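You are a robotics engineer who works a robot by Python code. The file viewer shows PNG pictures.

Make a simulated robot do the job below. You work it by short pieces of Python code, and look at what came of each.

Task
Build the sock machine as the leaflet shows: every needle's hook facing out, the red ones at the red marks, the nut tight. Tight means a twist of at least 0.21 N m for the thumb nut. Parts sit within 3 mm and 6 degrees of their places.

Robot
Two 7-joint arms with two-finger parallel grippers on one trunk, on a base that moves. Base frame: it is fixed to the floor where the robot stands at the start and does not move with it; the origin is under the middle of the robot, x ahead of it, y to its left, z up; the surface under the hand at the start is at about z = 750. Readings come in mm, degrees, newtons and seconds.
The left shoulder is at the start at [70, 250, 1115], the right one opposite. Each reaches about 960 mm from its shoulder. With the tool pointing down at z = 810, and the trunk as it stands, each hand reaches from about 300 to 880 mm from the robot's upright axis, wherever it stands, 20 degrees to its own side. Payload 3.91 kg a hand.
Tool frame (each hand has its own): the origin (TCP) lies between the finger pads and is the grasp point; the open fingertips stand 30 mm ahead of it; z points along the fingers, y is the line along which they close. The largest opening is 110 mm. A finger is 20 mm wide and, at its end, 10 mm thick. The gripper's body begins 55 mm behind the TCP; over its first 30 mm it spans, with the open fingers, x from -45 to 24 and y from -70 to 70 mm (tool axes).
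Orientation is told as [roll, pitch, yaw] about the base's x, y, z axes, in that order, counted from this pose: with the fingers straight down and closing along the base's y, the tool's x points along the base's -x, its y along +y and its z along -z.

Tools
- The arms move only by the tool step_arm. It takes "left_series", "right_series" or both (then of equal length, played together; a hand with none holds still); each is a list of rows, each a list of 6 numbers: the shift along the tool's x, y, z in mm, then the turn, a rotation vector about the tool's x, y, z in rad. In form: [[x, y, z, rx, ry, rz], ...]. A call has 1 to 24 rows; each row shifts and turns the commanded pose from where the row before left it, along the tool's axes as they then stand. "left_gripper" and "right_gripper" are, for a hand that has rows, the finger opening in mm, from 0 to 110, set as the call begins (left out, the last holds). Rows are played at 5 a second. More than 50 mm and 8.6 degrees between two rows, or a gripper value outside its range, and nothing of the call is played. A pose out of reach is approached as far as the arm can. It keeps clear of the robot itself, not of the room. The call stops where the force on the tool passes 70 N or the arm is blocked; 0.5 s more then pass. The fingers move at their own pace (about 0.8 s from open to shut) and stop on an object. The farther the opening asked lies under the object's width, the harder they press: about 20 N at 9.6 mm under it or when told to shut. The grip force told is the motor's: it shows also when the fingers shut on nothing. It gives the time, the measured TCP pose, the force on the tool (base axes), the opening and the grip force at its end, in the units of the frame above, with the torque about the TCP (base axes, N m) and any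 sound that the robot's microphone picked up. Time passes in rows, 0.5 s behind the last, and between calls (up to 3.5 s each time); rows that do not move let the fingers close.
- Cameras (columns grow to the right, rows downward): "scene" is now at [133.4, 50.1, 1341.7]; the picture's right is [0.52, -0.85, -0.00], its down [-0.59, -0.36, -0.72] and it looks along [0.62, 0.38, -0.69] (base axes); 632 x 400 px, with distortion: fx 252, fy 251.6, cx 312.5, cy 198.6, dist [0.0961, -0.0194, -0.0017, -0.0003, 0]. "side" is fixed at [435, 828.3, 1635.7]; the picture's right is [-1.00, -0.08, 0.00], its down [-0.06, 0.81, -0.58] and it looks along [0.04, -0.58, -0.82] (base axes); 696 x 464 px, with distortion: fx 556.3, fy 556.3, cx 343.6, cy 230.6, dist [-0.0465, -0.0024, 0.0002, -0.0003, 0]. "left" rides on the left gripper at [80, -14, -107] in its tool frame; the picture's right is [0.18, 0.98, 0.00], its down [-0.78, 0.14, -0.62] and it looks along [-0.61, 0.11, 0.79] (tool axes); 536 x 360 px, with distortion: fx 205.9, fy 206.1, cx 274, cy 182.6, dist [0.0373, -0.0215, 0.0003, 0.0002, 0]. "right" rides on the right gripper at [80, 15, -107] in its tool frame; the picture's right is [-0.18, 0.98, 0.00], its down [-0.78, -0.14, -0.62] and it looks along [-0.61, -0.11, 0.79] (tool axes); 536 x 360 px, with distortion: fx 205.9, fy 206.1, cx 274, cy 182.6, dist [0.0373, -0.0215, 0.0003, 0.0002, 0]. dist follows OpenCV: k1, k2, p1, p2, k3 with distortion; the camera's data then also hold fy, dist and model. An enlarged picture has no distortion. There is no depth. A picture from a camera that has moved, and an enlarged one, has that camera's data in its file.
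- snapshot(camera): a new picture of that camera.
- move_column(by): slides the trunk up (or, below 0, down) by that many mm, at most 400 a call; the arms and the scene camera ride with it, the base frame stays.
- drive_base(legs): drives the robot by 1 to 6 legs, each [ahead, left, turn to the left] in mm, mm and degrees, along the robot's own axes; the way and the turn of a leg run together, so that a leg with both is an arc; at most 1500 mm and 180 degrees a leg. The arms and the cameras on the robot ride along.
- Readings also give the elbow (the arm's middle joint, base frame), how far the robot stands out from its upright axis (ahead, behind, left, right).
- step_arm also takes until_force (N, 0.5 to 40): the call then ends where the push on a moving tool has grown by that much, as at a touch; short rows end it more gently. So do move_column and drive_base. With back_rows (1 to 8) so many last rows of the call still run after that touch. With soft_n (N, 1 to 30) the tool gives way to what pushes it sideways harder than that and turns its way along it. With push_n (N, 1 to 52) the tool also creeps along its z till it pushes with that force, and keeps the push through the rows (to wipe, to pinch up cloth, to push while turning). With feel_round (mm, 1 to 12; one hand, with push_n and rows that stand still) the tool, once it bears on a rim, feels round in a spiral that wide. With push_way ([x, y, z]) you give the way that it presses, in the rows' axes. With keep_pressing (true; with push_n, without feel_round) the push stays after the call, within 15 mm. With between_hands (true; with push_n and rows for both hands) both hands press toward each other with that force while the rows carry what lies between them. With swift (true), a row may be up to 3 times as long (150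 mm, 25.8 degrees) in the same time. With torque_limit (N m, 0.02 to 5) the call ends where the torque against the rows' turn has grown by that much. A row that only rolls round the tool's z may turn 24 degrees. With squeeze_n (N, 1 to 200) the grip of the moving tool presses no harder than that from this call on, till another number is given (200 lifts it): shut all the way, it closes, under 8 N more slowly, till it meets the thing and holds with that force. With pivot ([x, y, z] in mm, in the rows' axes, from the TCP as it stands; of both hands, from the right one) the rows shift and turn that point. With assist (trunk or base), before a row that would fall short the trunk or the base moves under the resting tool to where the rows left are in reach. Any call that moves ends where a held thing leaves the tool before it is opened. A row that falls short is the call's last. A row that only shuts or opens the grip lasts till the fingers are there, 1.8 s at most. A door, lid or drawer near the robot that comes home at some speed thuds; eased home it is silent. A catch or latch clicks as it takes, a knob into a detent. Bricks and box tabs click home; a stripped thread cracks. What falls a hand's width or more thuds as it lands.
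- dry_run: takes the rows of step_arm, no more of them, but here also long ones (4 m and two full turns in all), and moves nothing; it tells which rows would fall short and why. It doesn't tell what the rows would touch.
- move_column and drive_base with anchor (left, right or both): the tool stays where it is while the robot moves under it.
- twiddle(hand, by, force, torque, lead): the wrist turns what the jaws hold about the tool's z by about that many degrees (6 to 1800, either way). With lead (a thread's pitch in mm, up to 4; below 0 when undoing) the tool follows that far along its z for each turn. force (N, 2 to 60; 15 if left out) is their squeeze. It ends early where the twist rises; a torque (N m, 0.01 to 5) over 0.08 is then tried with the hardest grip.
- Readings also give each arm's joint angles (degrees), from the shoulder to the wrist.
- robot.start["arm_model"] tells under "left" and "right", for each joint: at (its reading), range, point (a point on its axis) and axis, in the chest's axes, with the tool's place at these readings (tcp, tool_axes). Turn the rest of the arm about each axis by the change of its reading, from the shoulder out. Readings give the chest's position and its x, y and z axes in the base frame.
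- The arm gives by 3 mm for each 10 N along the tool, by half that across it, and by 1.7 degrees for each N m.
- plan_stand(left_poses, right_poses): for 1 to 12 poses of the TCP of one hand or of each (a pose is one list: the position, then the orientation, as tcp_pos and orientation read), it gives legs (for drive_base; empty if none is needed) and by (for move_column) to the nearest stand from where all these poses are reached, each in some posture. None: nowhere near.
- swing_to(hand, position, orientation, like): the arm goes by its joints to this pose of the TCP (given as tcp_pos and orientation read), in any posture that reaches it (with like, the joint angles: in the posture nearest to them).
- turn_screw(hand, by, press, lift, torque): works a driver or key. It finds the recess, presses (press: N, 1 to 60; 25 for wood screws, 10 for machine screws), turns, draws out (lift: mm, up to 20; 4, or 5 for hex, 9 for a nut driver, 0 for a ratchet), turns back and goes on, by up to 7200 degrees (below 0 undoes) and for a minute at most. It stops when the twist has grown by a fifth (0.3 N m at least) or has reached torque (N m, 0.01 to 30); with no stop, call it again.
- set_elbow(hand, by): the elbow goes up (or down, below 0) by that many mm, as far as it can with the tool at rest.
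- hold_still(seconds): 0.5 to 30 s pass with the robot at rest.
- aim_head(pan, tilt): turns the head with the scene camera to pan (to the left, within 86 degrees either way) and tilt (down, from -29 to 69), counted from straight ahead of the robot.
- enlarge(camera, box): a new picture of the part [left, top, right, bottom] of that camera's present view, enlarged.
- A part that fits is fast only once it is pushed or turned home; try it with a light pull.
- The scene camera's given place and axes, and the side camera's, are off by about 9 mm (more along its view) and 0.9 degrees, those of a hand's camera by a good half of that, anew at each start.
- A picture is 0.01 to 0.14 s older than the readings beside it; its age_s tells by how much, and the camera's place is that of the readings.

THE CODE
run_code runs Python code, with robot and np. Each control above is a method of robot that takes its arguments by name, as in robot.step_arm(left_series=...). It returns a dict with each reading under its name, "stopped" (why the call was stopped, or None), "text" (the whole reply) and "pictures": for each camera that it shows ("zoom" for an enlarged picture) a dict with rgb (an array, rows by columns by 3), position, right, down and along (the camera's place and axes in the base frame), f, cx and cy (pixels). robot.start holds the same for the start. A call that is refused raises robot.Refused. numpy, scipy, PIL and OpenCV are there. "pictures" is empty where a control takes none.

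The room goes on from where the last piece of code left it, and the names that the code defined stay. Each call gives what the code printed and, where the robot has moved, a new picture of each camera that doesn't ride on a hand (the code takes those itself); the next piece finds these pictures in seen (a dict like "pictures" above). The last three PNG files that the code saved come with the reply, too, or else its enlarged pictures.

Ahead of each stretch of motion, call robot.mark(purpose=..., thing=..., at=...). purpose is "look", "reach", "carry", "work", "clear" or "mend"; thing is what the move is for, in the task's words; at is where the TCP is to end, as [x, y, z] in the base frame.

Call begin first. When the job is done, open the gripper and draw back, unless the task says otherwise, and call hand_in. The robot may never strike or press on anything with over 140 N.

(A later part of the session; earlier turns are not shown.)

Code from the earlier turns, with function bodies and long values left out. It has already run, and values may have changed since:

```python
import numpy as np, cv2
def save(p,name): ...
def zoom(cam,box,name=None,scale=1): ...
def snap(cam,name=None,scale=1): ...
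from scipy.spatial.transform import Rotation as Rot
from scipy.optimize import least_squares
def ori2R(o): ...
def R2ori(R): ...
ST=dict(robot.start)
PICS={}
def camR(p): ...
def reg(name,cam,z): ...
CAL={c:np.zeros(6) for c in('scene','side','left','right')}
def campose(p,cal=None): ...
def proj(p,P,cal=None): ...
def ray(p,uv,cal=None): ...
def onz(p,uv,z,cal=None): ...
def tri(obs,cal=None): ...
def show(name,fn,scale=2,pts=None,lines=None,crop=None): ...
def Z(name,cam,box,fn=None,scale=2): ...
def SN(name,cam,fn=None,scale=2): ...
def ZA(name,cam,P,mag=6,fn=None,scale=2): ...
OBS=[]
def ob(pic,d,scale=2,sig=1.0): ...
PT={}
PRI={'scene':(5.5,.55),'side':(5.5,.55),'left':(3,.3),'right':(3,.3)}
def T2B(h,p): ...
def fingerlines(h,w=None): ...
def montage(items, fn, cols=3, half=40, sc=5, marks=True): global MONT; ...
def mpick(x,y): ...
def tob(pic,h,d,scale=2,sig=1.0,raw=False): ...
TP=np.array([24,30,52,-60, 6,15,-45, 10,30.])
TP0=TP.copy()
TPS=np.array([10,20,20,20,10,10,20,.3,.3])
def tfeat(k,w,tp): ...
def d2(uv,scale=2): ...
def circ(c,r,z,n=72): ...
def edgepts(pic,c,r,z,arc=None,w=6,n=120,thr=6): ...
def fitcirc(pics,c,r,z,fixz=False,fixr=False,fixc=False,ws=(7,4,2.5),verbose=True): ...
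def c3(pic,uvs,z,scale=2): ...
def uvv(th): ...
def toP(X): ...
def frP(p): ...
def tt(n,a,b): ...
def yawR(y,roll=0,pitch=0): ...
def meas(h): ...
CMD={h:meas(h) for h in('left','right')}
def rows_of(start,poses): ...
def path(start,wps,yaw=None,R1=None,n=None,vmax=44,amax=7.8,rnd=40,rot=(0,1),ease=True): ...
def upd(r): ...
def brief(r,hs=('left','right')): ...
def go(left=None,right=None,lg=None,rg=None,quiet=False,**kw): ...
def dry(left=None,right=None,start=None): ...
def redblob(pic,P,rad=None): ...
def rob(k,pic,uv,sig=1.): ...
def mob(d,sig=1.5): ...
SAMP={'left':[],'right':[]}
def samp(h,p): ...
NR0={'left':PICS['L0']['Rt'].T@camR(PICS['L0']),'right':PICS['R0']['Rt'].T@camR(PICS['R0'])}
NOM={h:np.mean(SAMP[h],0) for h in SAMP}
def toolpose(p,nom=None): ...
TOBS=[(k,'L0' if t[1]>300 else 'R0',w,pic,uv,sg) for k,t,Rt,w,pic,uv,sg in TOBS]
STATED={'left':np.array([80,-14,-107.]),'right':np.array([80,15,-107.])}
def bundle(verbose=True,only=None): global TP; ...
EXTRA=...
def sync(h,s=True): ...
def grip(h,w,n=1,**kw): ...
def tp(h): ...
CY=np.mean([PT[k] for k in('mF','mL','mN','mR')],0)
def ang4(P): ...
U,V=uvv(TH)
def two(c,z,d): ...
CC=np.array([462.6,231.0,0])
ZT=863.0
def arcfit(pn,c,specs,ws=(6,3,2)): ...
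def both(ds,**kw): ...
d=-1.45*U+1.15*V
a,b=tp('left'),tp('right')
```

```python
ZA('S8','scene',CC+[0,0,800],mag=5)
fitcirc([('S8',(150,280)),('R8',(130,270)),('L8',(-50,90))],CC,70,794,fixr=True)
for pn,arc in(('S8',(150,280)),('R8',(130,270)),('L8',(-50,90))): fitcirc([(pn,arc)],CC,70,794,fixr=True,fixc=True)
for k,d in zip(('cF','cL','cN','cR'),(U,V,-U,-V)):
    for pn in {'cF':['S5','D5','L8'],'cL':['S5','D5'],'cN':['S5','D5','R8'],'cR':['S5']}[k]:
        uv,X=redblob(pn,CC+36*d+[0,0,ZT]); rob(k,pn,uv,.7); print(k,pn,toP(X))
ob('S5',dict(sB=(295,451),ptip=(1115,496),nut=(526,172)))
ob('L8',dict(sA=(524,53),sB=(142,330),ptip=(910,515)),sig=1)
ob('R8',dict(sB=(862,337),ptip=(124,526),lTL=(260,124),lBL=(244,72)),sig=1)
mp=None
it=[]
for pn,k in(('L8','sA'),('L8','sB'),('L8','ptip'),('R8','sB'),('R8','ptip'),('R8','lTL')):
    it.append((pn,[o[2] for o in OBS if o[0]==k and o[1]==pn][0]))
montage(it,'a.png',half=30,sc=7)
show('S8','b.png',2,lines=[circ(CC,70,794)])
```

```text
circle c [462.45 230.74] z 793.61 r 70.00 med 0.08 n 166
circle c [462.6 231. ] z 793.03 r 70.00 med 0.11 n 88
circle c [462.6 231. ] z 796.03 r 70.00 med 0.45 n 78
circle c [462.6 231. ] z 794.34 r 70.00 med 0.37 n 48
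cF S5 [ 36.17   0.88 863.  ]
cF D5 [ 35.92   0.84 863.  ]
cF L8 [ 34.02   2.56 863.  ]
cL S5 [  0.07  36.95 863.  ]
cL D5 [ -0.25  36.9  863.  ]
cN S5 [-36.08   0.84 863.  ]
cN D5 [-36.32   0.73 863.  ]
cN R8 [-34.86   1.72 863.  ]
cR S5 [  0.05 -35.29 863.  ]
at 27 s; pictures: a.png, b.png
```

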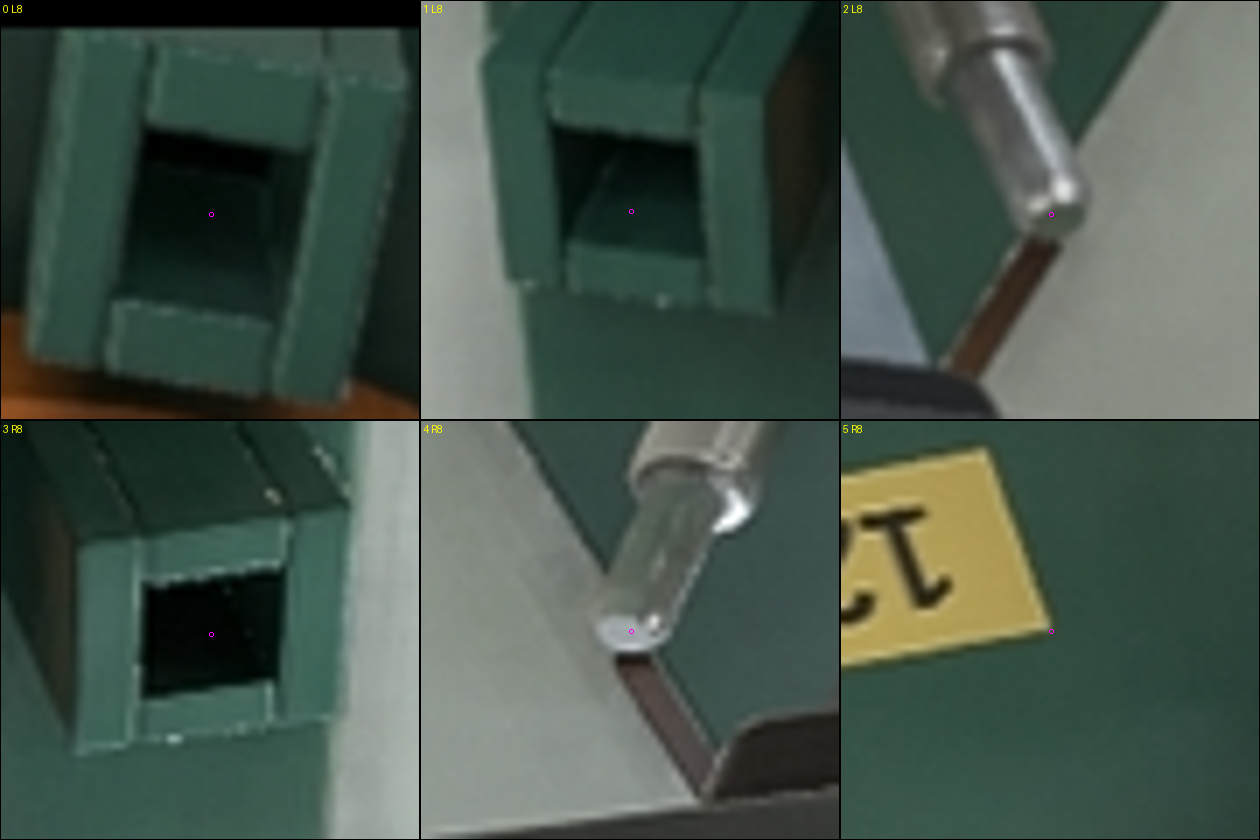

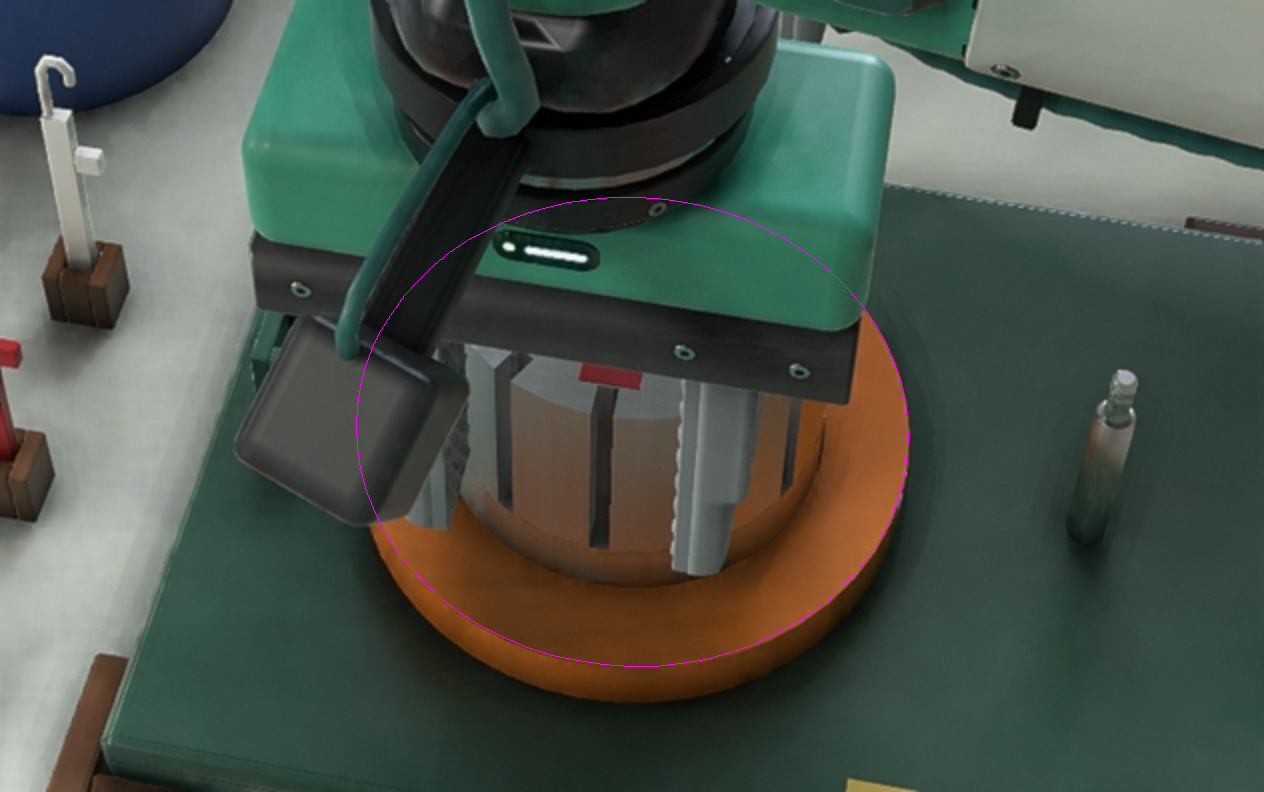

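```python
mob([('sA',(204,225)),('sB',(630,196)),('ptip',(1055,219)),('sB',(212,634)),('ptip',(627,634)),('lTL',(1051,630))],.7)
def campose(p,cal=None):
    cal=cal or CAL; c=cal[p['cam']]+cal.get((p['cam'],p['t']),0)
    R=camR(p); return np.array(p['position'],float)+R@c[:3], R@Rot.from_rotvec(c[3:]).as_matrix()
def toolpose(p,nom=None,cal=None):
    if isinstance(p,str): p=PICS[p]
    h=p['cam']; n=(nom or NOM)[h]; d=(cal or CAL).get((h,p['t']),np.zeros(6)); R=camR(p); o=np.array(p['position'])+R@d[:3]; R=R@Rot.from_rotvec(d[3:]).as_matrix()
    Rt=R@(NR0[h]@Rot.from_rotvec(n[3:]).as_matrix()).T
    return o-Rt@n[:3],Rt
PP={'left':(.6,.1),'right':(.6,.1),'scene':(.4,.04)}
def bundle(verbose=True,only=None):
    global TP
    names=sorted({o[0] for o in OBS}); names=[n for n in names if sum(o[0]==n for o in OBS)>=2]
    obs=[o for o in OBS if o[0] in names]
    cams=['scene','side','left','right']+sorted({(PICS[o[1]]['cam'],PICS[o[1]]['t']) for o in obs if PICS[o[1]]['cam']!='side'})
    nc0=6*len(cams); nc1=nc0+len(TP); nc=nc1+12
    x0=np.concatenate([CAL.get(c,np.zeros(6)) for c in cams]+[TP,NOM['left'],NOM['right']]+[tri([(o[1],o[2]) for o in obs if o[0]==n])[0] for n in names])
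    idx={n:i for i,n in enumerate(names)}; bypic={}; tb={}
    for o in obs: bypic.setdefault(o[1],[]).append(o)
    for o in TOBS: tb.setdefault((o[1],o[3]),[]).append(o)
    def res(x):
        cal={c:x[6*i:6*i+6] for i,c in enumerate(cams)}; P=x[nc:].reshape(-1,3); tp_=x[nc0:nc1]; nom={'left':x[nc1:nc1+6],'right':x[nc1+6:nc]}; r=[]
        for pic,os_ in bypic.items():
            uv=proj(pic,P[[idx[o[0]] for o in os_]],cal)
            r.append(((uv-np.array([o[2] for o in os_]))/np.array([o[3] for o in os_])[:,None]).ravel()*1.6)
        for (hp,pic),os_ in tb.items():
            t,Rt=toolpose(hp,nom,cal); uv=proj(pic,np.array([t+Rt@tfeat(o[0],o[2],tp_) for o in os_]),cal)
            r.append(((uv-np.array([o[4] for o in os_]))/np.array([o[5] for o in os_])[:,None]).ravel()*1.6)
        for c in cams:
            pr=PRI[c] if isinstance(c,str) else PP[c[0]]; r+= [cal[c][:3]/pr[0],np.degrees(cal[c][3:])/pr[1]]
        for h in nom:
            m=np.mean(SAMP[h],0); q=np.sqrt(len(SAMP[h])); r+=[(nom[h][:3]-m[:3])/.8*q,np.degrees(nom[h][3:]-m[3:])/.12*q,(nom[h][:3]-STATED[h])/.35]
        r.append((tp_-TP0)/TPS)
        D={n:P[idx[n]] for n in names}
        for f in EXTRA: r.append(np.atleast_1d(f(D,cal)))
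        return np.concatenate(r)
    s=least_squares(res,x0,x_scale='jac',loss='soft_l1',f_scale=2.5,max_nfev=15)
    cov=np.linalg.inv(s.jac.T@s.jac); sd=np.sqrt(np.diag(cov)); TP=s.x[nc0:nc1]; NOM['left']=s.x[nc1:nc1+6]; NOM['right']=s.x[nc1+6:nc]
    for i,c in enumerate(cams):
        CAL[c]=s.x[6*i:6*i+6]
        if verbose: print(c,CAL[c][:3],np.degrees(CAL[c][3:]),*(('sd',sd[6*i:6*i+3],np.degrees(sd[6*i+3:6*i+6])) if i<4 else ()))
    for n in names:
        PT[n]=s.x[nc+3*idx[n]:nc+3*idx[n]+3]
        if verbose and (only is None or n in only): print(n,PT[n],'sd',sd[nc+3*idx[n]:nc+3*idx[n]+3],' '.join('%s:%.1f'%(o[1],np.linalg.norm(proj(o[1],PT[n])-o[2])) for o in obs if o[0]==n))
    if verbose:
        print('TP',TP,'NOM',{h:(NOM[h][:3],np.degrees(NOM[h][3:])) for h in NOM})
        print(' '.join('%.1f'%(np.linalg.norm(proj(pic,toolpose(hp)[0]+toolpose(hp)[1]@tfeat(k,w,TP))-uv)) for k,hp,w,pic,uv,sg in TOBS))
EXTRA.append(lambda D,c:np.array([D['cR'][2]-D['cL'][2],D['cF'][2]-D['cN'][2]])/.2 if 'cR' in D else np.array([D['cF'][2]-D['cN'][2],D['cL'][2]-D['cN'][2]])/.2)
import time; t0=time.time(); bundle(only=['cF','cL','cN','sA','sB','ptip','wash','nut','hub','lTL','feye','meye']); print(time.time()-t0)
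print(np.array(SAMP['left'])[:,:3], np.degrees(np.array(SAMP['left'])[:,3:]).std(0))
```

```text
scene [-0.64 -3.89  9.71] [-0.56  0.41 -0.51] sd [0.93 1.   0.92] [0.09 0.09 0.07]
side [4.06 5.32 0.96] [-0.05 -0.24 -0.11] sd [1.13 1.19 1.4 ] [0.07 0.07 0.07]
left [-0.34 -1.4   1.02] [-0.35 -0.26  0.3 ] sd [0.26 0.41 0.39] [0.1  0.07 0.06]
right [ 0.83 -2.25 -7.68] [ 0.1  -0.17 -0.06] sd [0.29 0.42 0.4 ] [0.11 0.08 0.07]
('left', 0.0) [-0.39  0.05 -0.  ] [ 0.03 -0.03 -0.01]
('left', 3.5) [ 0.22  0.39 -0.5 ] [ 0.01  0.06 -0.02]
('left', 26.7) [ 0.49 -0.52 -0.23] [0.05 0.05 0.07]
('right', 0.0) [ 0.64 -0.65 -0.03] [-0.01  0.08 -0.  ]
('right', 26.7) [-0.4  -0.44 -0.19] [ 0.05 -0.09  0.06]
('scene', 0.0) [-0.06 -0.09  0.08] [ 0. -0. -0.]
('scene', 18.3) [ 0.06  0.07 -0.03] [-0.  0. -0.]
cF [496.04 244.2  863.47] sd [0.38 0.38 0.62] S5:0.2 D5:0.2 L8:0.3
cL [449.67 265.42 863.49] sd [0.39 0.4  0.63] S5:0.2 D5:0.1
cN [428.51 219.02 863.47] sd [0.39 0.39 0.62] S5:0.1 D5:0.2 R8:0.2
feye [631.81 475.14 887.41] sd [0.59 0.61 0.86] D_bl:0.1 S_bl:0.2
hub [742.8  154.4  811.08] sd [0.66 0.55 0.83] S_cy:0.3 D_cy:0.2 R_pl:0.7 L1hub:0.3
lTL [411.77 143.14 778.61] sd [0.46 0.49 0.83] S_pl:0.2 L_pl:0.2 D_pl2:0.4 R8:0.2
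meye [491.31 582.28 995.84] sd [0.57 0.68 0.75] D_bl:0.6 S_bl:0.9
nut [568.09 329.01 774.92] sd [0.47 0.44 0.77] S_pl:0.3 D_pl:0.4 L_pl:0.7 R_pl:0.3 D_cy:0.5 S_bl:0.4 L1nut:0.7 S5:0.1
ptip [502.23 122.48 843.72] sd [0.41 0.44 0.65] S_pl:1.0 D_pl:0.1 L_pl:0.6 R_pl:1.0 D_pl2:0.1 S5:0.2 L8:0.1 R8:0.1
sA [543.38 261.42 806.82] sd [0.41 0.4  0.71] S_pl:0.1 D_pl:0.8 L_pl:0.9 R_pl:0.2 S_cy:0.3 S_bl:0.2 L8:0.4
sB [432.01 312.17 806.72] sd [0.42 0.43 0.7 ] S_pl:0.9 D_pl:1.3 L_pl:0.2 S5:0.4 L8:0.2 R8:0.3
wash [672.85 500.76 764.15] sd [0.64 0.67 0.91] D_bl:0.2 S_bl:0.2 L1wash:0.4 R_wa:0.1
TP [ 22.98  25.03  45.68 -62.12   5.48  16.88 -47.16   9.83  30.  ] NOM {'left': (array([  79.92,  -14.56, -107.61]), array([ 0.04, -0.09, -0.08])), 'right': (array([  79.66,   14.78, -107.07]), array([ 0.06,  0.04, -0.11]))}
0.4 0.6 0.1 0.3 0.4 0.3 0.2 0.4 0.6 0.2 0.1 0.7 0.3 0.2 0.3 0.4 0.3 0.2 0.2 0.5 0.4 0.6 0.4 0.5 0.4 0.1 1.0 4.2 0.1 1.0 0.9 3.3 1.7 2.2
10.562983989715576
[[  80.59  -14.59 -108.23]
 [  80.92  -13.08 -108.73]
 [  79.27  -15.06 -108.74]
 [  80.8   -15.67 -107.05]
 [  81.64  -15.88 -107.76]
 [  78.85  -14.82 -108.44]
 [  78.85  -14.04 -108.28]
 [  79.15  -15.39 -107.88]
 [  79.74  -14.7  -107.96]] [0.08 0.08 0.08]
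at 27 s; pictures: none, as the robot has not moved
```

```python
CC=np.r_[(PT['cF']+PT['cN'])[:2]/2,0]; ZT=863.5; C0=CC.copy()
BL=fitcirc(['D_bl','S_bl','L_f'],(526.5,479.3),57,820); fitcirc(['D_bl','S_bl','L_f'],BL[:2],48.6,BL[2])
def az(a): return np.array([np.cos(np.radians(a)),np.sin(np.radians(a)),0])
sync('left');sync('right')
gL=np.r_[BL[:2],BL[2]+42]+52.4*az(-72); gR=np.r_[PT['hub'][:2],868]
tL=CMD['left'][0]; tR=CMD['right'][0]
pl=path(CMD['left'],[tL+[4,40,10],gL+[0,0,40],gL],R1=yawR(-162),rnd=40,n=8)
pr=path(CMD['right'],[tR+[60,-70,25],gR+[-60,-20,45],gR],R1=yawR(28),rnd=90,n=12)
print(min(np.linalg.norm((a[0]-b[0])[:2]) for a,b in zip(pl+[pl[-1]]*9,pr)))
robot.mark(purpose='reach',thing='blue shell',at=[float(gL[0]),float(gL[1]),838])
go(left=pl,right=pr,lg=26,rg=40)
print(tp('left'),gL)
Z('L9','left',[60,20,360,221]); show('L9','a.png',2,lines=[circ(BL,57,BL[2]),circ(BL,48.7,BL[2])])
```

```text
circle c [526.22 479.08] z 820.65 r 56.82 med 0.14 n 351
circle c [526.13 479.02] z 820.89 r 48.48 med 0.15 n 334
152.2395966541526
t 30.2
 l p [541.2, 427.7, 862.9] o [-0.1, -0.1, -162.0] F [0.4, 0.0, -0.6] T [-0.04, -0.01, 0.01] w 26.2 g 0.1 cmd-err [-1.21 -1.54  0.25] j [71, 70, -75, 105, 83, -89, -127] elb [220, 616, 1064]
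 r p [728.8, 153.3, 877.9] o [-0.1, -0.2, 27.7] F [-0.3, 0.2, -0.2] T [-0.03, -0.01, 0.02] w 40.3 g 0.0 cmd-err [-14.   -1.1   9.9] j [86, -23, -88, 18, -94, 87, -167] elb [430, -75, 1087]
 right hand out of reach, approached as far as the arm can: row 11 (row 11: joint 2 at its end (1 is at the shoulder); short by 7.0 mm and 0.0 degrees)
 left joints allow a turn about the tool's z of: [40.0, -300.0]
 right joints allow a turn about the tool's z of: [340.0, 0.0]
(array([539.99, 426.26, 863.29]), array([   0.02,   -0.07, -161.98])) [542.41 429.24 862.65]
at 30 s; pictures: scene, side, a.png
```

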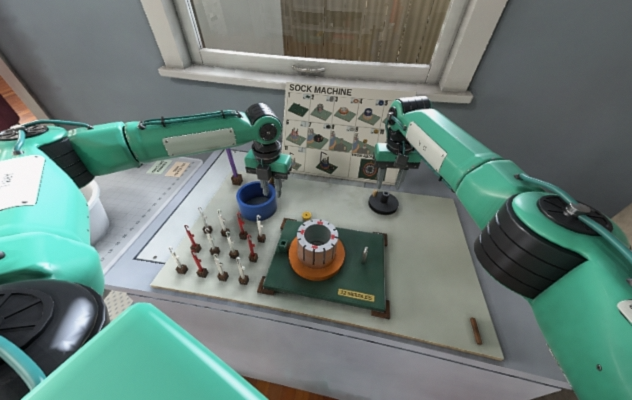

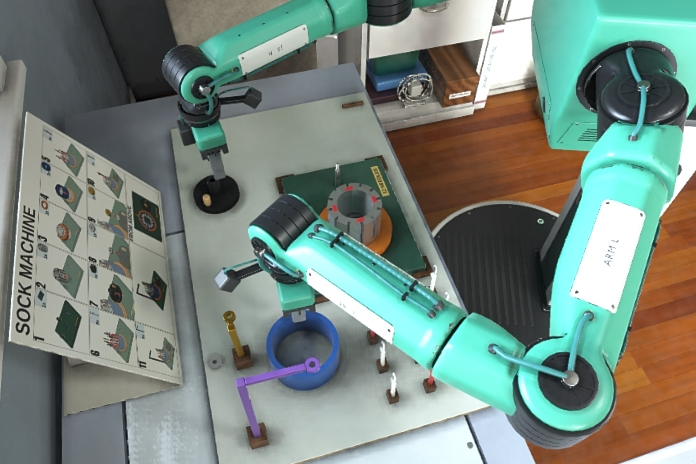

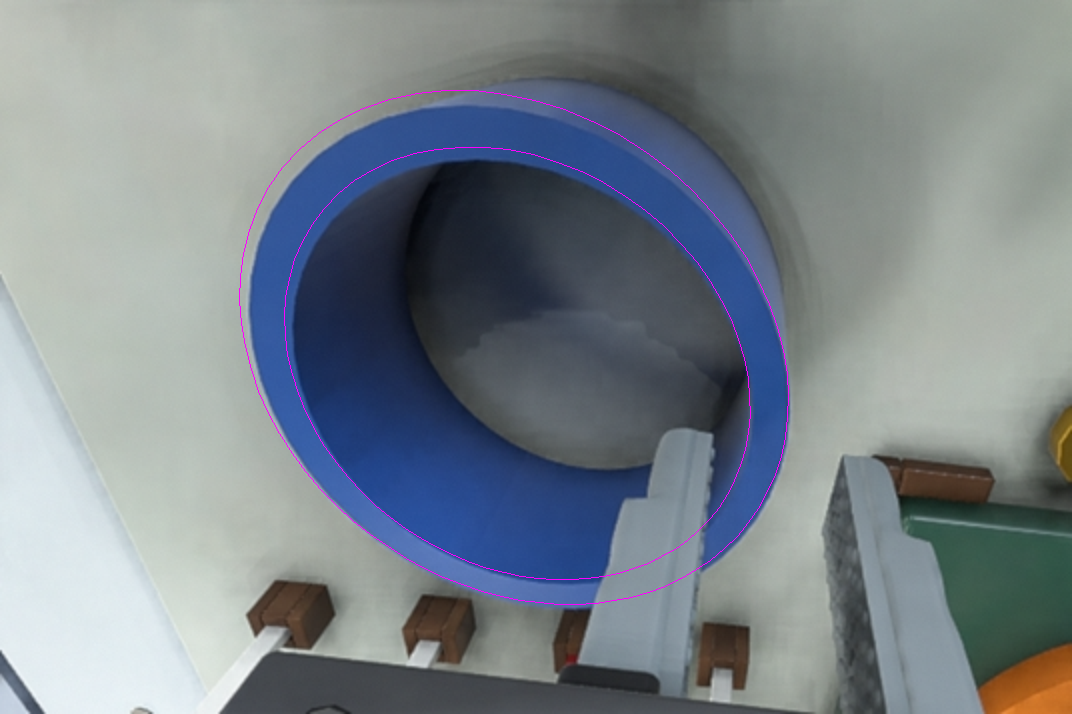

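```python
x1=fitcirc([('L9',(-60,200))],BL[:2]-2*U[:2],57,BL[2],fixr=True,ws=(9,5,3)); x2=fitcirc([('L9',(-60,200))],x1[:2],48.7,x1[2],fixr=True)
t,Rt=toolpose('L9'); print(Rt.T@(x1[:3]-t))
ZA('S9','scene',BL[:3],mag=4); fitcirc(['S9'],BL[:2],57,BL[2],fixr=True,fixz=True)
def fl(h,pic='_s'):
    t,Rt=toolpose(pic); w=ST[h+'_gripper_width']; out=[]
    for s in(-1,1):
        y=s*w/2; out.append([t+Rt@np.array(p) for p in[(10,y,-20),(10,y,30),(-10,y,30),(-10,y,-20)]])
    for s in(-1,1):
        for b in(1,2):
            c=tfeat(('scr',s,b),w,TP); out.append([t+Rt@(c+[0,2*np.cos(a),2*np.sin(a)]) for a in np.linspace(0,6.3,12)])
    return out
show('S9','a.png',2,lines=fl('left','L9')+[circ(BL,57,BL[2])])
ZA('D9','side',t+[0,0,30],mag=4); show('D9','b.png',2,lines=fl('left','L9')+[circ(BL,57,BL[2])])
```

```text
circle c [524.35 477.82] z 819.48 r 57.00 med 0.03 n 120
circle c [524.46 477.88] z 819.63 r 48.70 med 0.03 n 120
[  1.13 -53.88  43.8 ]
circle c [526.25 478.89] z 820.65 r 57.00 med 0.14 n 112
at 30 s; pictures: a.png, b.png
```

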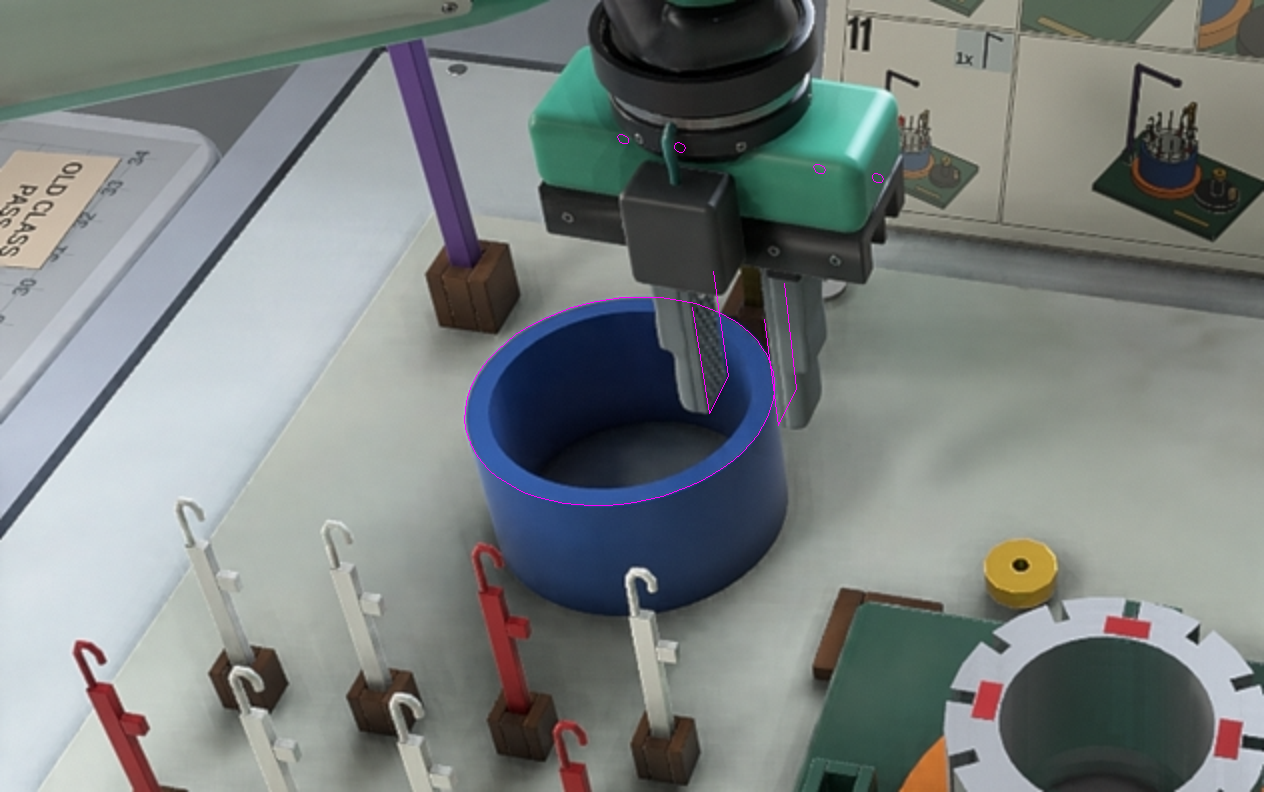

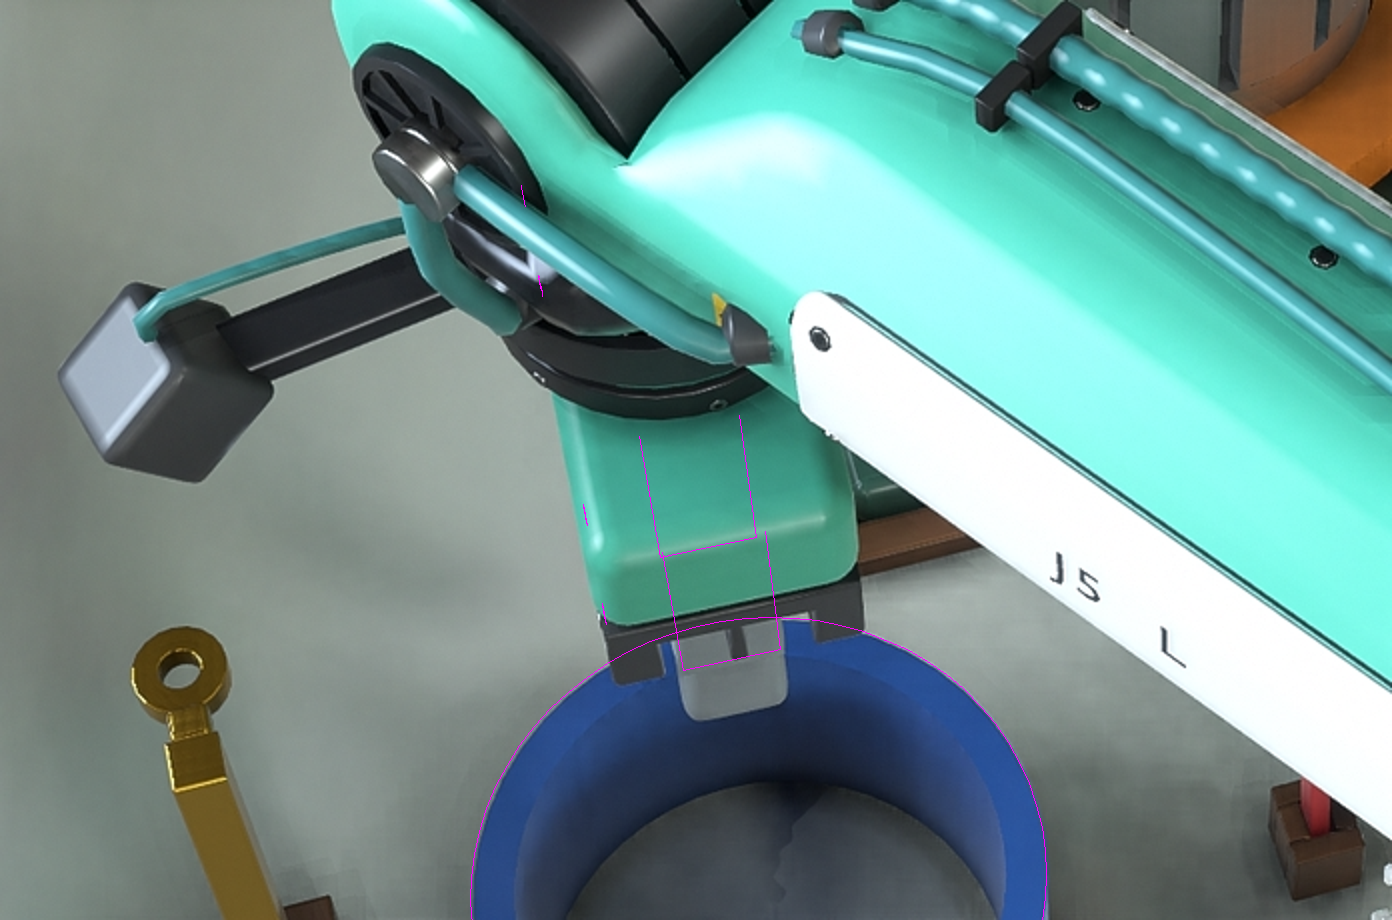

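```python
def rel(h,ds,R1=None):
    t,Rt=CMD[h]; return [(t+Rt@np.array(d,float),Rt if R1 is None else R1) for d in ds]
sync('left')
go(left=rel('left',[(1.0,-1.3,10),(1.0,-1.3,21),(1.0,-1.3,26.6)]),quiet=True)
grip('left',0)
def shellfit(pn,guess,arcs=None,tilt=True):
    """top rim (two circles) and foot of the shell in the picture; returns centre of top, axis"""
    pass
Z('L10','left',[30,20,330,221]); t,Rt=toolpose('L10'); g=t+Rt@np.array([0,-52.4,17])
x1=fitcirc([('L10',(-40,150))],g[:2],57,g[2],fixr=True,ws=(12,6,3)); x2=fitcirc([('L10',(-40,150))],x1[:2],48.7,x1[2],fixr=True)
print(Rt.T@(x1[:3]-t)); show('L10','a.png',2,lines=[circ(x1,57,x1[2]),circ(x1,48.7,x1[2]),circ(x1,48.7,x1[2]-60)])
```

```text
t 31.7
 l p [541.8, 428.8, 836.1] o [-0.1, -0.1, -162.1] F [-0.3, -0.3, 0.9] T [-0.02, 0.08, -0.07] w 8.3 g 20.4 cmd-err [ 1.29  1.01 -0.59] j [69, 69, -76, 104, 81, -86, -128] elb [219, 618, 1057]
 left_mean force: [0.07, -0.02, -0.07]
 right_mean force: [0.31, -0.13, -0.13]
 left joints allow a turn about the tool's z of: [40.0, -300.0]
circle c [525.49 479.84] z 819.38 r 57.00 med 0.03 n 118
circle c [525.66 479.82] z 819.68 r 48.70 med 0.03 n 120
[ -0.79 -52.32  16.9 ]
at 32 s; pictures: scene, side, a.png
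```

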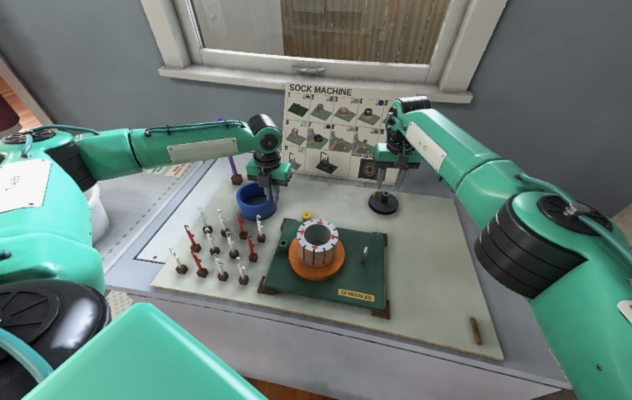

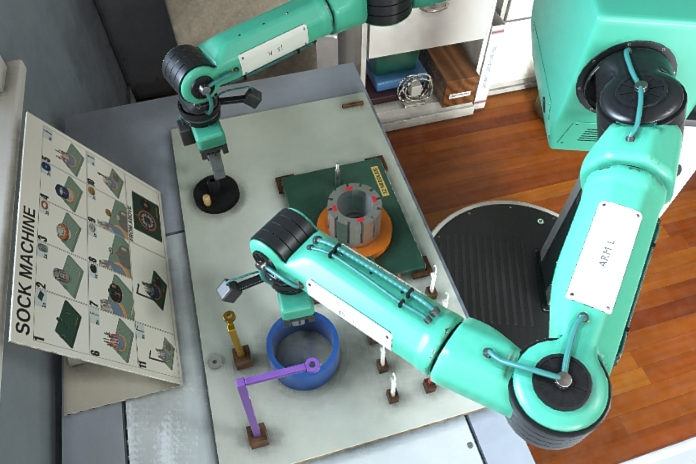

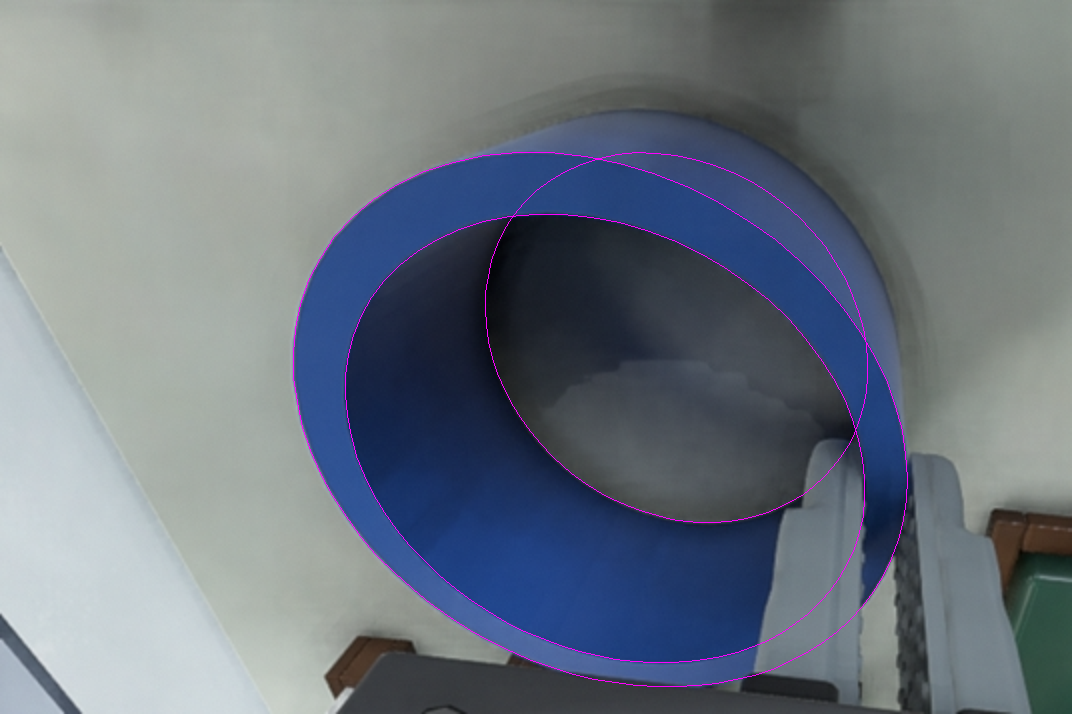

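```python
def carry(h,off,wps,**kw):
    """path of the point off (tool axes) through wps"""
    t,Rt=CMD[h]; off=np.array(off,float)
    return [(p-R@off,R) for p,R in path((t+Rt@off,Rt),wps,**kw)]
def dry2(**seq):
    out=[]
    args={}
    for h,p in seq.items():
        idx=np.unique(np.linspace(0,len(p)-1,min(len(p),24)).round().astype(int)); args[h+'_series']=rows_of(CMD[h],[p[i] for i in idx])
    return robot.dry_run(**args)['text']
t,Rt=sync('left'); off=np.array([-.7,-52.3,76.9]); b=t+Rt@off
pl=carry('left',off,[b+[0,0,128],CC+[0,0,888],CC+[0,0,871]],R1=yawR(-90),rnd=[45,16],rot=(.22,.92),vmax=36)
print(dry2(left=pl))
robot.mark(purpose='carry',thing='blue shell',at=[float(pl[-1][0][0]),float(pl[-1][0][1]),895])
go(left=pl)
Z('L11','left',[30,20,330,221],'a.png'); ZA('S11','scene',CC+[0,0,870],mag=5,fn='b.png'); print(tp('left'))
```

```text
every row is in reach
t 34.9
 l p [514.3, 230.4, 946.9] o [0.1, -0.2, -89.9] F [0.2, 1.0, -2.6] T [-0.01, -0.13, -0.02] w 8.3 g 20.1 cmd-err [-0.27 -1.91 -1.  ] j [79, 51, -72, 116, 88, -102, -25] elb [338, 546, 1065]
 left joints allow a turn about the tool's z of: [140.0, -200.0]
(array([513.05, 230.51, 947.16]), array([  0.22,  -0.01, -89.81]))
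at 35 s; pictures: scene, side, a.png, b.png
```

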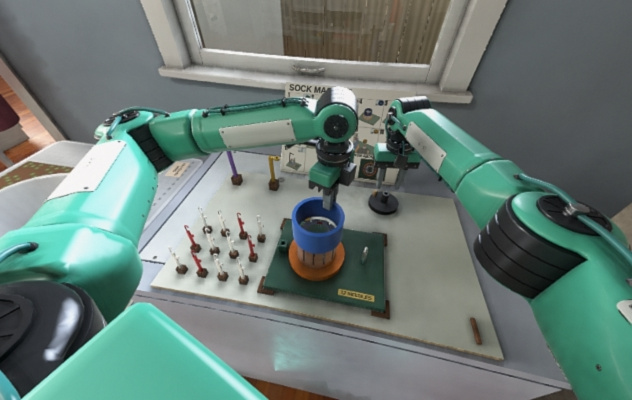

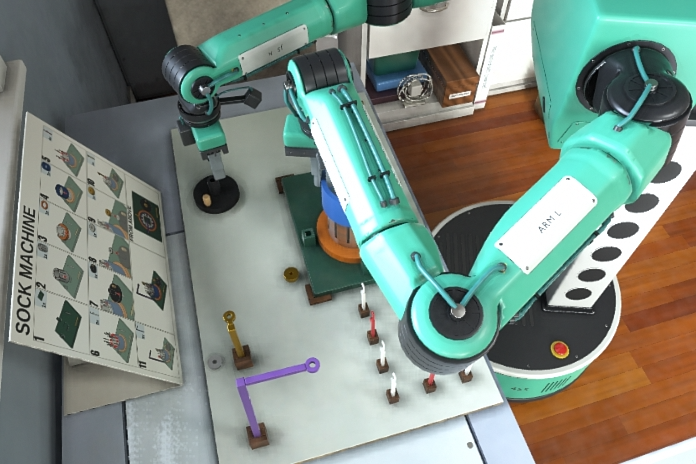

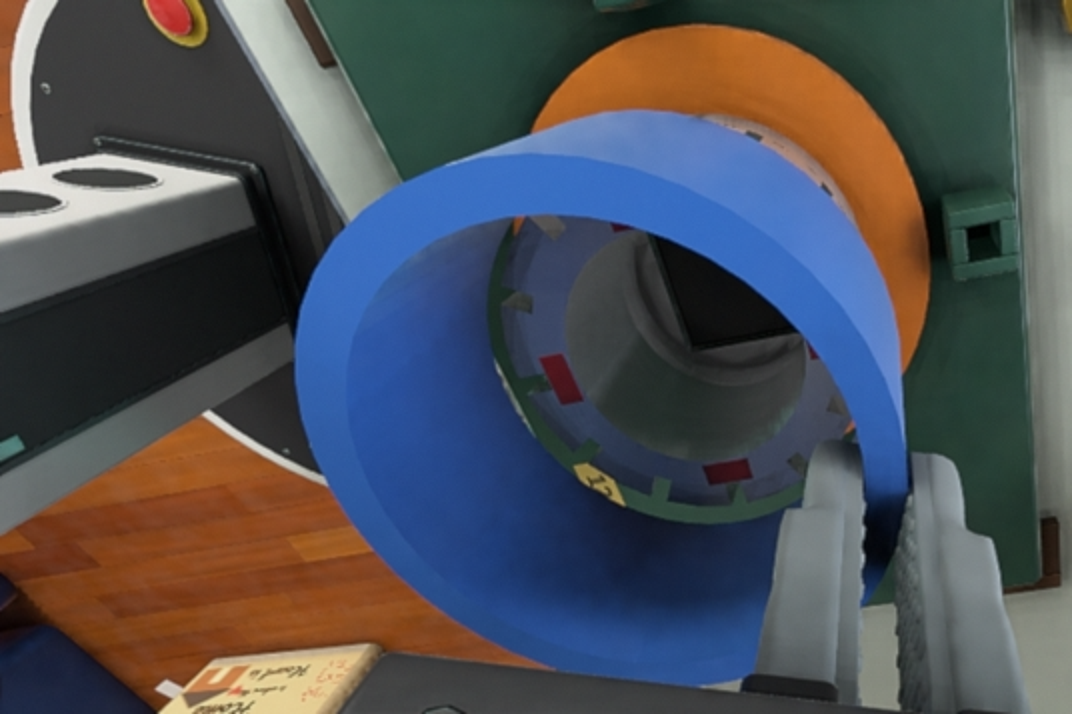

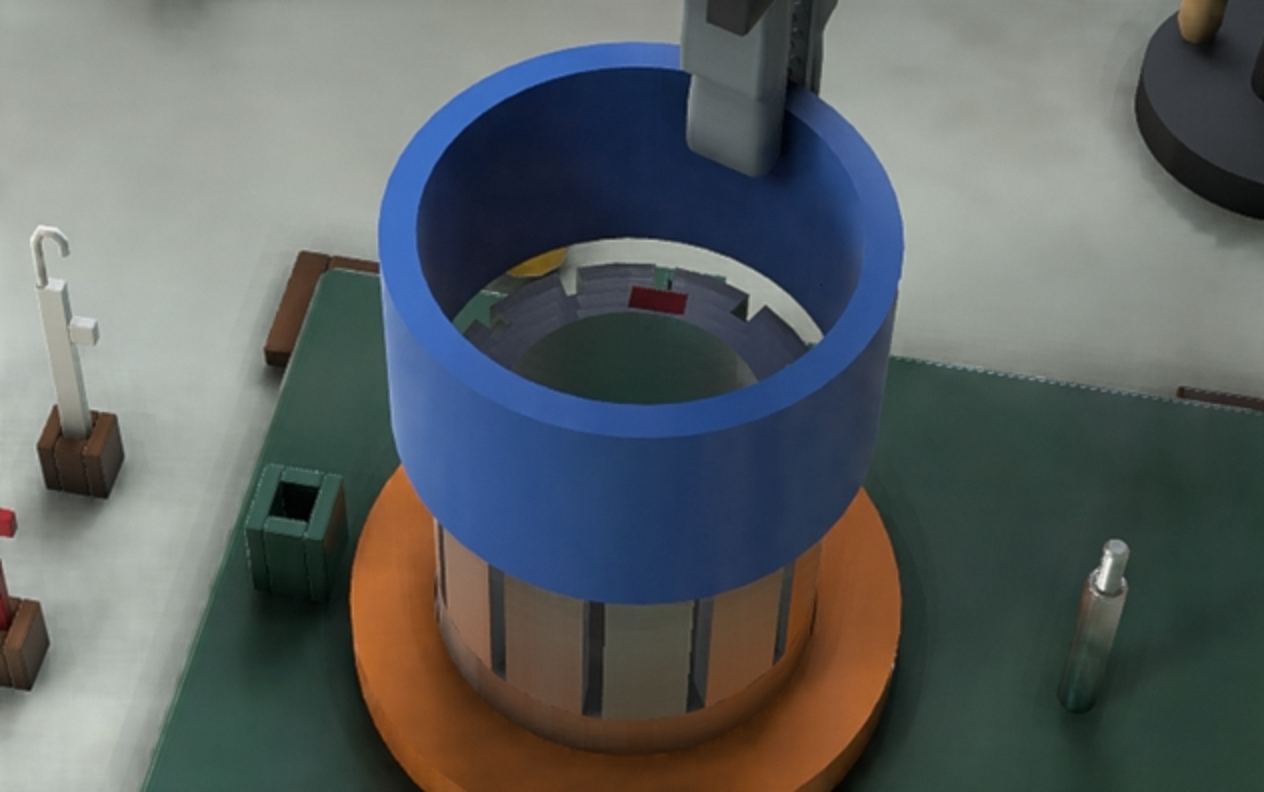

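```python
t,Rt=toolpose('L11'); b=t+Rt@off; print('pred foot',b)
ZA('L11z','left',CC+[0,0,865],mag=3.5)
print('hand: top'); x1=fitcirc([('L11',(60,230))],(t+Rt@[-.7,-52.3,16.9])[:2],57,b[2]+60,fixr=True,ws=(6,3))
print('hand: foot'); f1=fitcirc([('L11z',(170,290))],b[:2],48.7,x1[2]-60,fixr=True,fixz=True,ws=(8,4,3))
print('hand: cyl'); c1=fitcirc([('L11z',(130,350))],CC[:2],31.8,ZT,fixr=True,ws=(10,5,3))
for d in(-U,-V): print(redblob('L11z',CC+36.1*d+[0,0,c1[2]])[1]-36.1*d)
print('scene: top'); x2=fitcirc([('S11',(80,340))],b[:2],57,b[2]+60,fixr=True,ws=(8,4,3))
print('scene: foot'); f2=fitcirc([('S11',(-25,70))],b[:2],48.7,x2[2]-60,fixr=True,fixz=True,ws=(8,4,3)); f3=fitcirc([('S11',(140,270))],b[:2],57,x2[2]-60,fixr=True,fixz=True,ws=(8,4,3))
print(redblob('S11',CC+36.1*U+[0,0,ZT])[1]-36.1*U)
show('L11z','a.png',2,lines=[circ(f1,48.7,f1[2]),circ(c1,31.8,c1[2]),circ(c1,48,c1[2])])
```

```text
pred foot [461.06 229.62 870.06]
hand: top
circle c [460.46 229.24] z 929.24 r 57.00 med 0.04 n 117
hand: foot
circle c [461.27 228.76] z 869.24 r 48.70 med 0.08 n 115
hand: cyl
circle c [461.2  230.07] z 863.28 r 31.80 med 0.04 n 85
[461.19 230.18 863.28]
[462.87 230.99 863.28]
scene: top
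circle c [462.54 231.68] z 929.66 r 57.00 med 0.09 n 111
scene: foot
circle c [463.85 232.02] z 869.66 r 48.70 med 0.03 n 120
circle c [463.03 231.85] z 869.66 r 57.00 med 0.07 n 119
[462.44 231.41 863.5 ]
at 35 s; pictures: a.png
```

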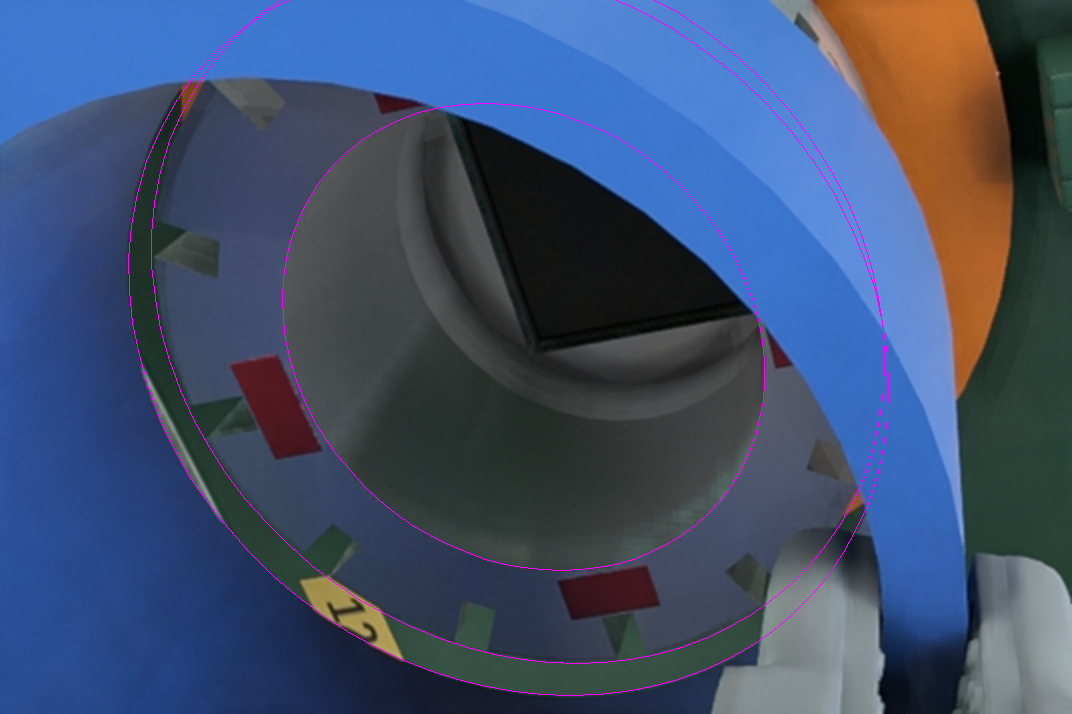

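```python
from scipy.ndimage import map_coordinates
_B={}
def blur(pn,s=0.8):
    p=PICS[pn]; k=(id(p['rgb']),s)
    if _B.get(pn,(None,))[0]!=k: _B[pn]=(k,cv2.GaussianBlur(p['rgb'].astype(np.float32),(0,0),s))
    return _B[pn][1]
def findedges(pn,P,w,thr=4,pol=None):
    img=blur(pn); uv=proj(pn,P); tt=np.gradient(uv,axis=0); nn=np.c_[tt[:,1],-tt[:,0]]; nn/=np.linalg.norm(nn,axis=1)[:,None]+1e-9
    s=np.arange(-w-.5,w+.51,.25); q=uv[:,None]+s[None,:,None]*nn[:,None]
    ok=(q.min((1,2))>1)&(q[...,0].max(1)<img.shape[1]-2)&(q[...,1].max(1)<img.shape[0]-2)
    v=np.stack([map_coordinates(img[...,k],[q[...,1],q[...,0]],order=1) for k in range(3)],2); dv=v[:,4:]-v[:,:-4]
    g=np.linalg.norm(dv,axis=2) if pol is None else np.clip(dv@np.array(pol,float)/np.linalg.norm(pol),0,None)
    i=g.argmax(1); gm=g.max(1); ok&=(gm>thr)&(i>0)&(i<g.shape[1]-1)
    ww=np.clip(g-.6*gm[:,None],0,None)*(abs(np.arange(g.shape[1])[None]-i[:,None])<=4); d=(ww*s[2:-2]).sum(1)/(ww.sum(1)+1e-9)
    return uv+nn*d[:,None],nn,ok
def edgefit(model,x0,sig,ws=(6,4,2.5),thr=4,prior=None,fs=.5):
    """model(x)-> list of (pic, points[, polarity])"""
    x=np.array(x0,float); x0=np.array(x0 if prior is None else prior,float); sig=np.array(sig,float)
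    for w in ws:
        F=[findedges(m[0],m[1],w,thr,m[2] if len(m)>2 else None) for m in model(x)]
        def res(y):
            r=[((proj(m[0],m[1])-e)*n).sum(1)[ok] for m,(e,n,ok) in zip(model(y),F)]
            return np.concatenate(r+[(y-x0)/sig*1.0])
        s=least_squares(res,x,loss='cauchy',f_scale=max(fs,w/6)); x=s.x
    info=[(int(ok.sum()),len(ok),round(float(np.median(abs(((proj(m[0],m[1])-e)*n).sum(1)[ok]))),2) if ok.any() else -1) for m,(e,n,ok) in zip(model(x),F)]
    return x,info
def arc3(r,z,a0,a1,n=50): a=np.radians(np.linspace(a0,a1,n)); return np.c_[r*np.cos(a),r*np.sin(a),np.full(n,z)]
def mshell(x):
    R=Rot.from_rotvec(np.radians([x[3],x[4],0])).as_matrix(); S=lambda P:P@R.T+x[:3]; oh=x[5:8]; os_=x[8:11]; c=CC+[0,0,ZT]
    return [('L11',S(arc3(57,60,60,230))+oh),('L11',S(arc3(48.7,60,30,130))+oh),('L11z',S(arc3(48.7,0,170,290))+oh),('L11z',c+arc3(31.85,0,130,350)+oh),('L11z',c+arc3(47.9,0,165,300)+oh),
            ('S11',S(arc3(57,60,80,340))+os_),('S11',S(arc3(48.7,60,80,330))+os_),('S11',S(arc3(48.7,0,-25,70))+os_),('S11',S(arc3(57,0,140,270))+os_),('S11',c+arc3(31.85,0,-20,70)+os_)]
x,info=edgefit(mshell,[462.5,231,870,0,-.6,-1.1,-1.5,-.2,0,0,0],[9,9,9,3,3,2,2,2,.3,.3,.3],ws=(6,4,3,2))
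print(x,info,x[:2]-CC[:2])
```

```text
[462.56 231.24 871.07   0.01  -0.6   -1.14  -1.75  -0.8    0.85   0.62  -1.41] [(49, 50, 0.22), (50, 50, 0.12), (46, 50, 0.17), (42, 50, 0.26), (36, 50, 0.3), (49, 50, 0.2), (48, 50, 0.1), (50, 50, 0.09), (50, 50, 0.15), (44, 50, 0.1)] [ 0.28 -0.37]
at 35 s; pictures: none, as the robot has not moved
```

```python
t,Rt=sync('left'); b=t+Rt@off; R1=Rot.from_euler('y',0.55,degrees=True).as_matrix()@Rt; d=np.array([-.25,.3,0])
pl=[(b+d+[0,0,-z]-R1@off,R1) for z in(2,5,8,12,17,22,27,32,37,42,47,51,53)]
r=go(left=pl,until_force=4)
ZA('S12','scene',CC+[0,0,850],mag=5,fn='a.png'); print(tp('left'))
```

```text
t 37.8
 l p [513.7, 233.3, 894.3] o [-0.5, 0.1, -89.9] F [-1.2, 1.6, 0.0] T [0.01, -0.09, -0.02] w 8.3 g 19.9 cmd-err [0.16 2.49 0.64] j [74, 51, -74, 116, 83, -98, -27] elb [330, 549, 1042]
 left joints allow a turn about the tool's z of: [140.0, -200.0]
(array([513.94, 231.62, 894.48]), array([ -0.55,   0.13, -89.99]))
at 38 s; pictures: scene, side, a.png
```

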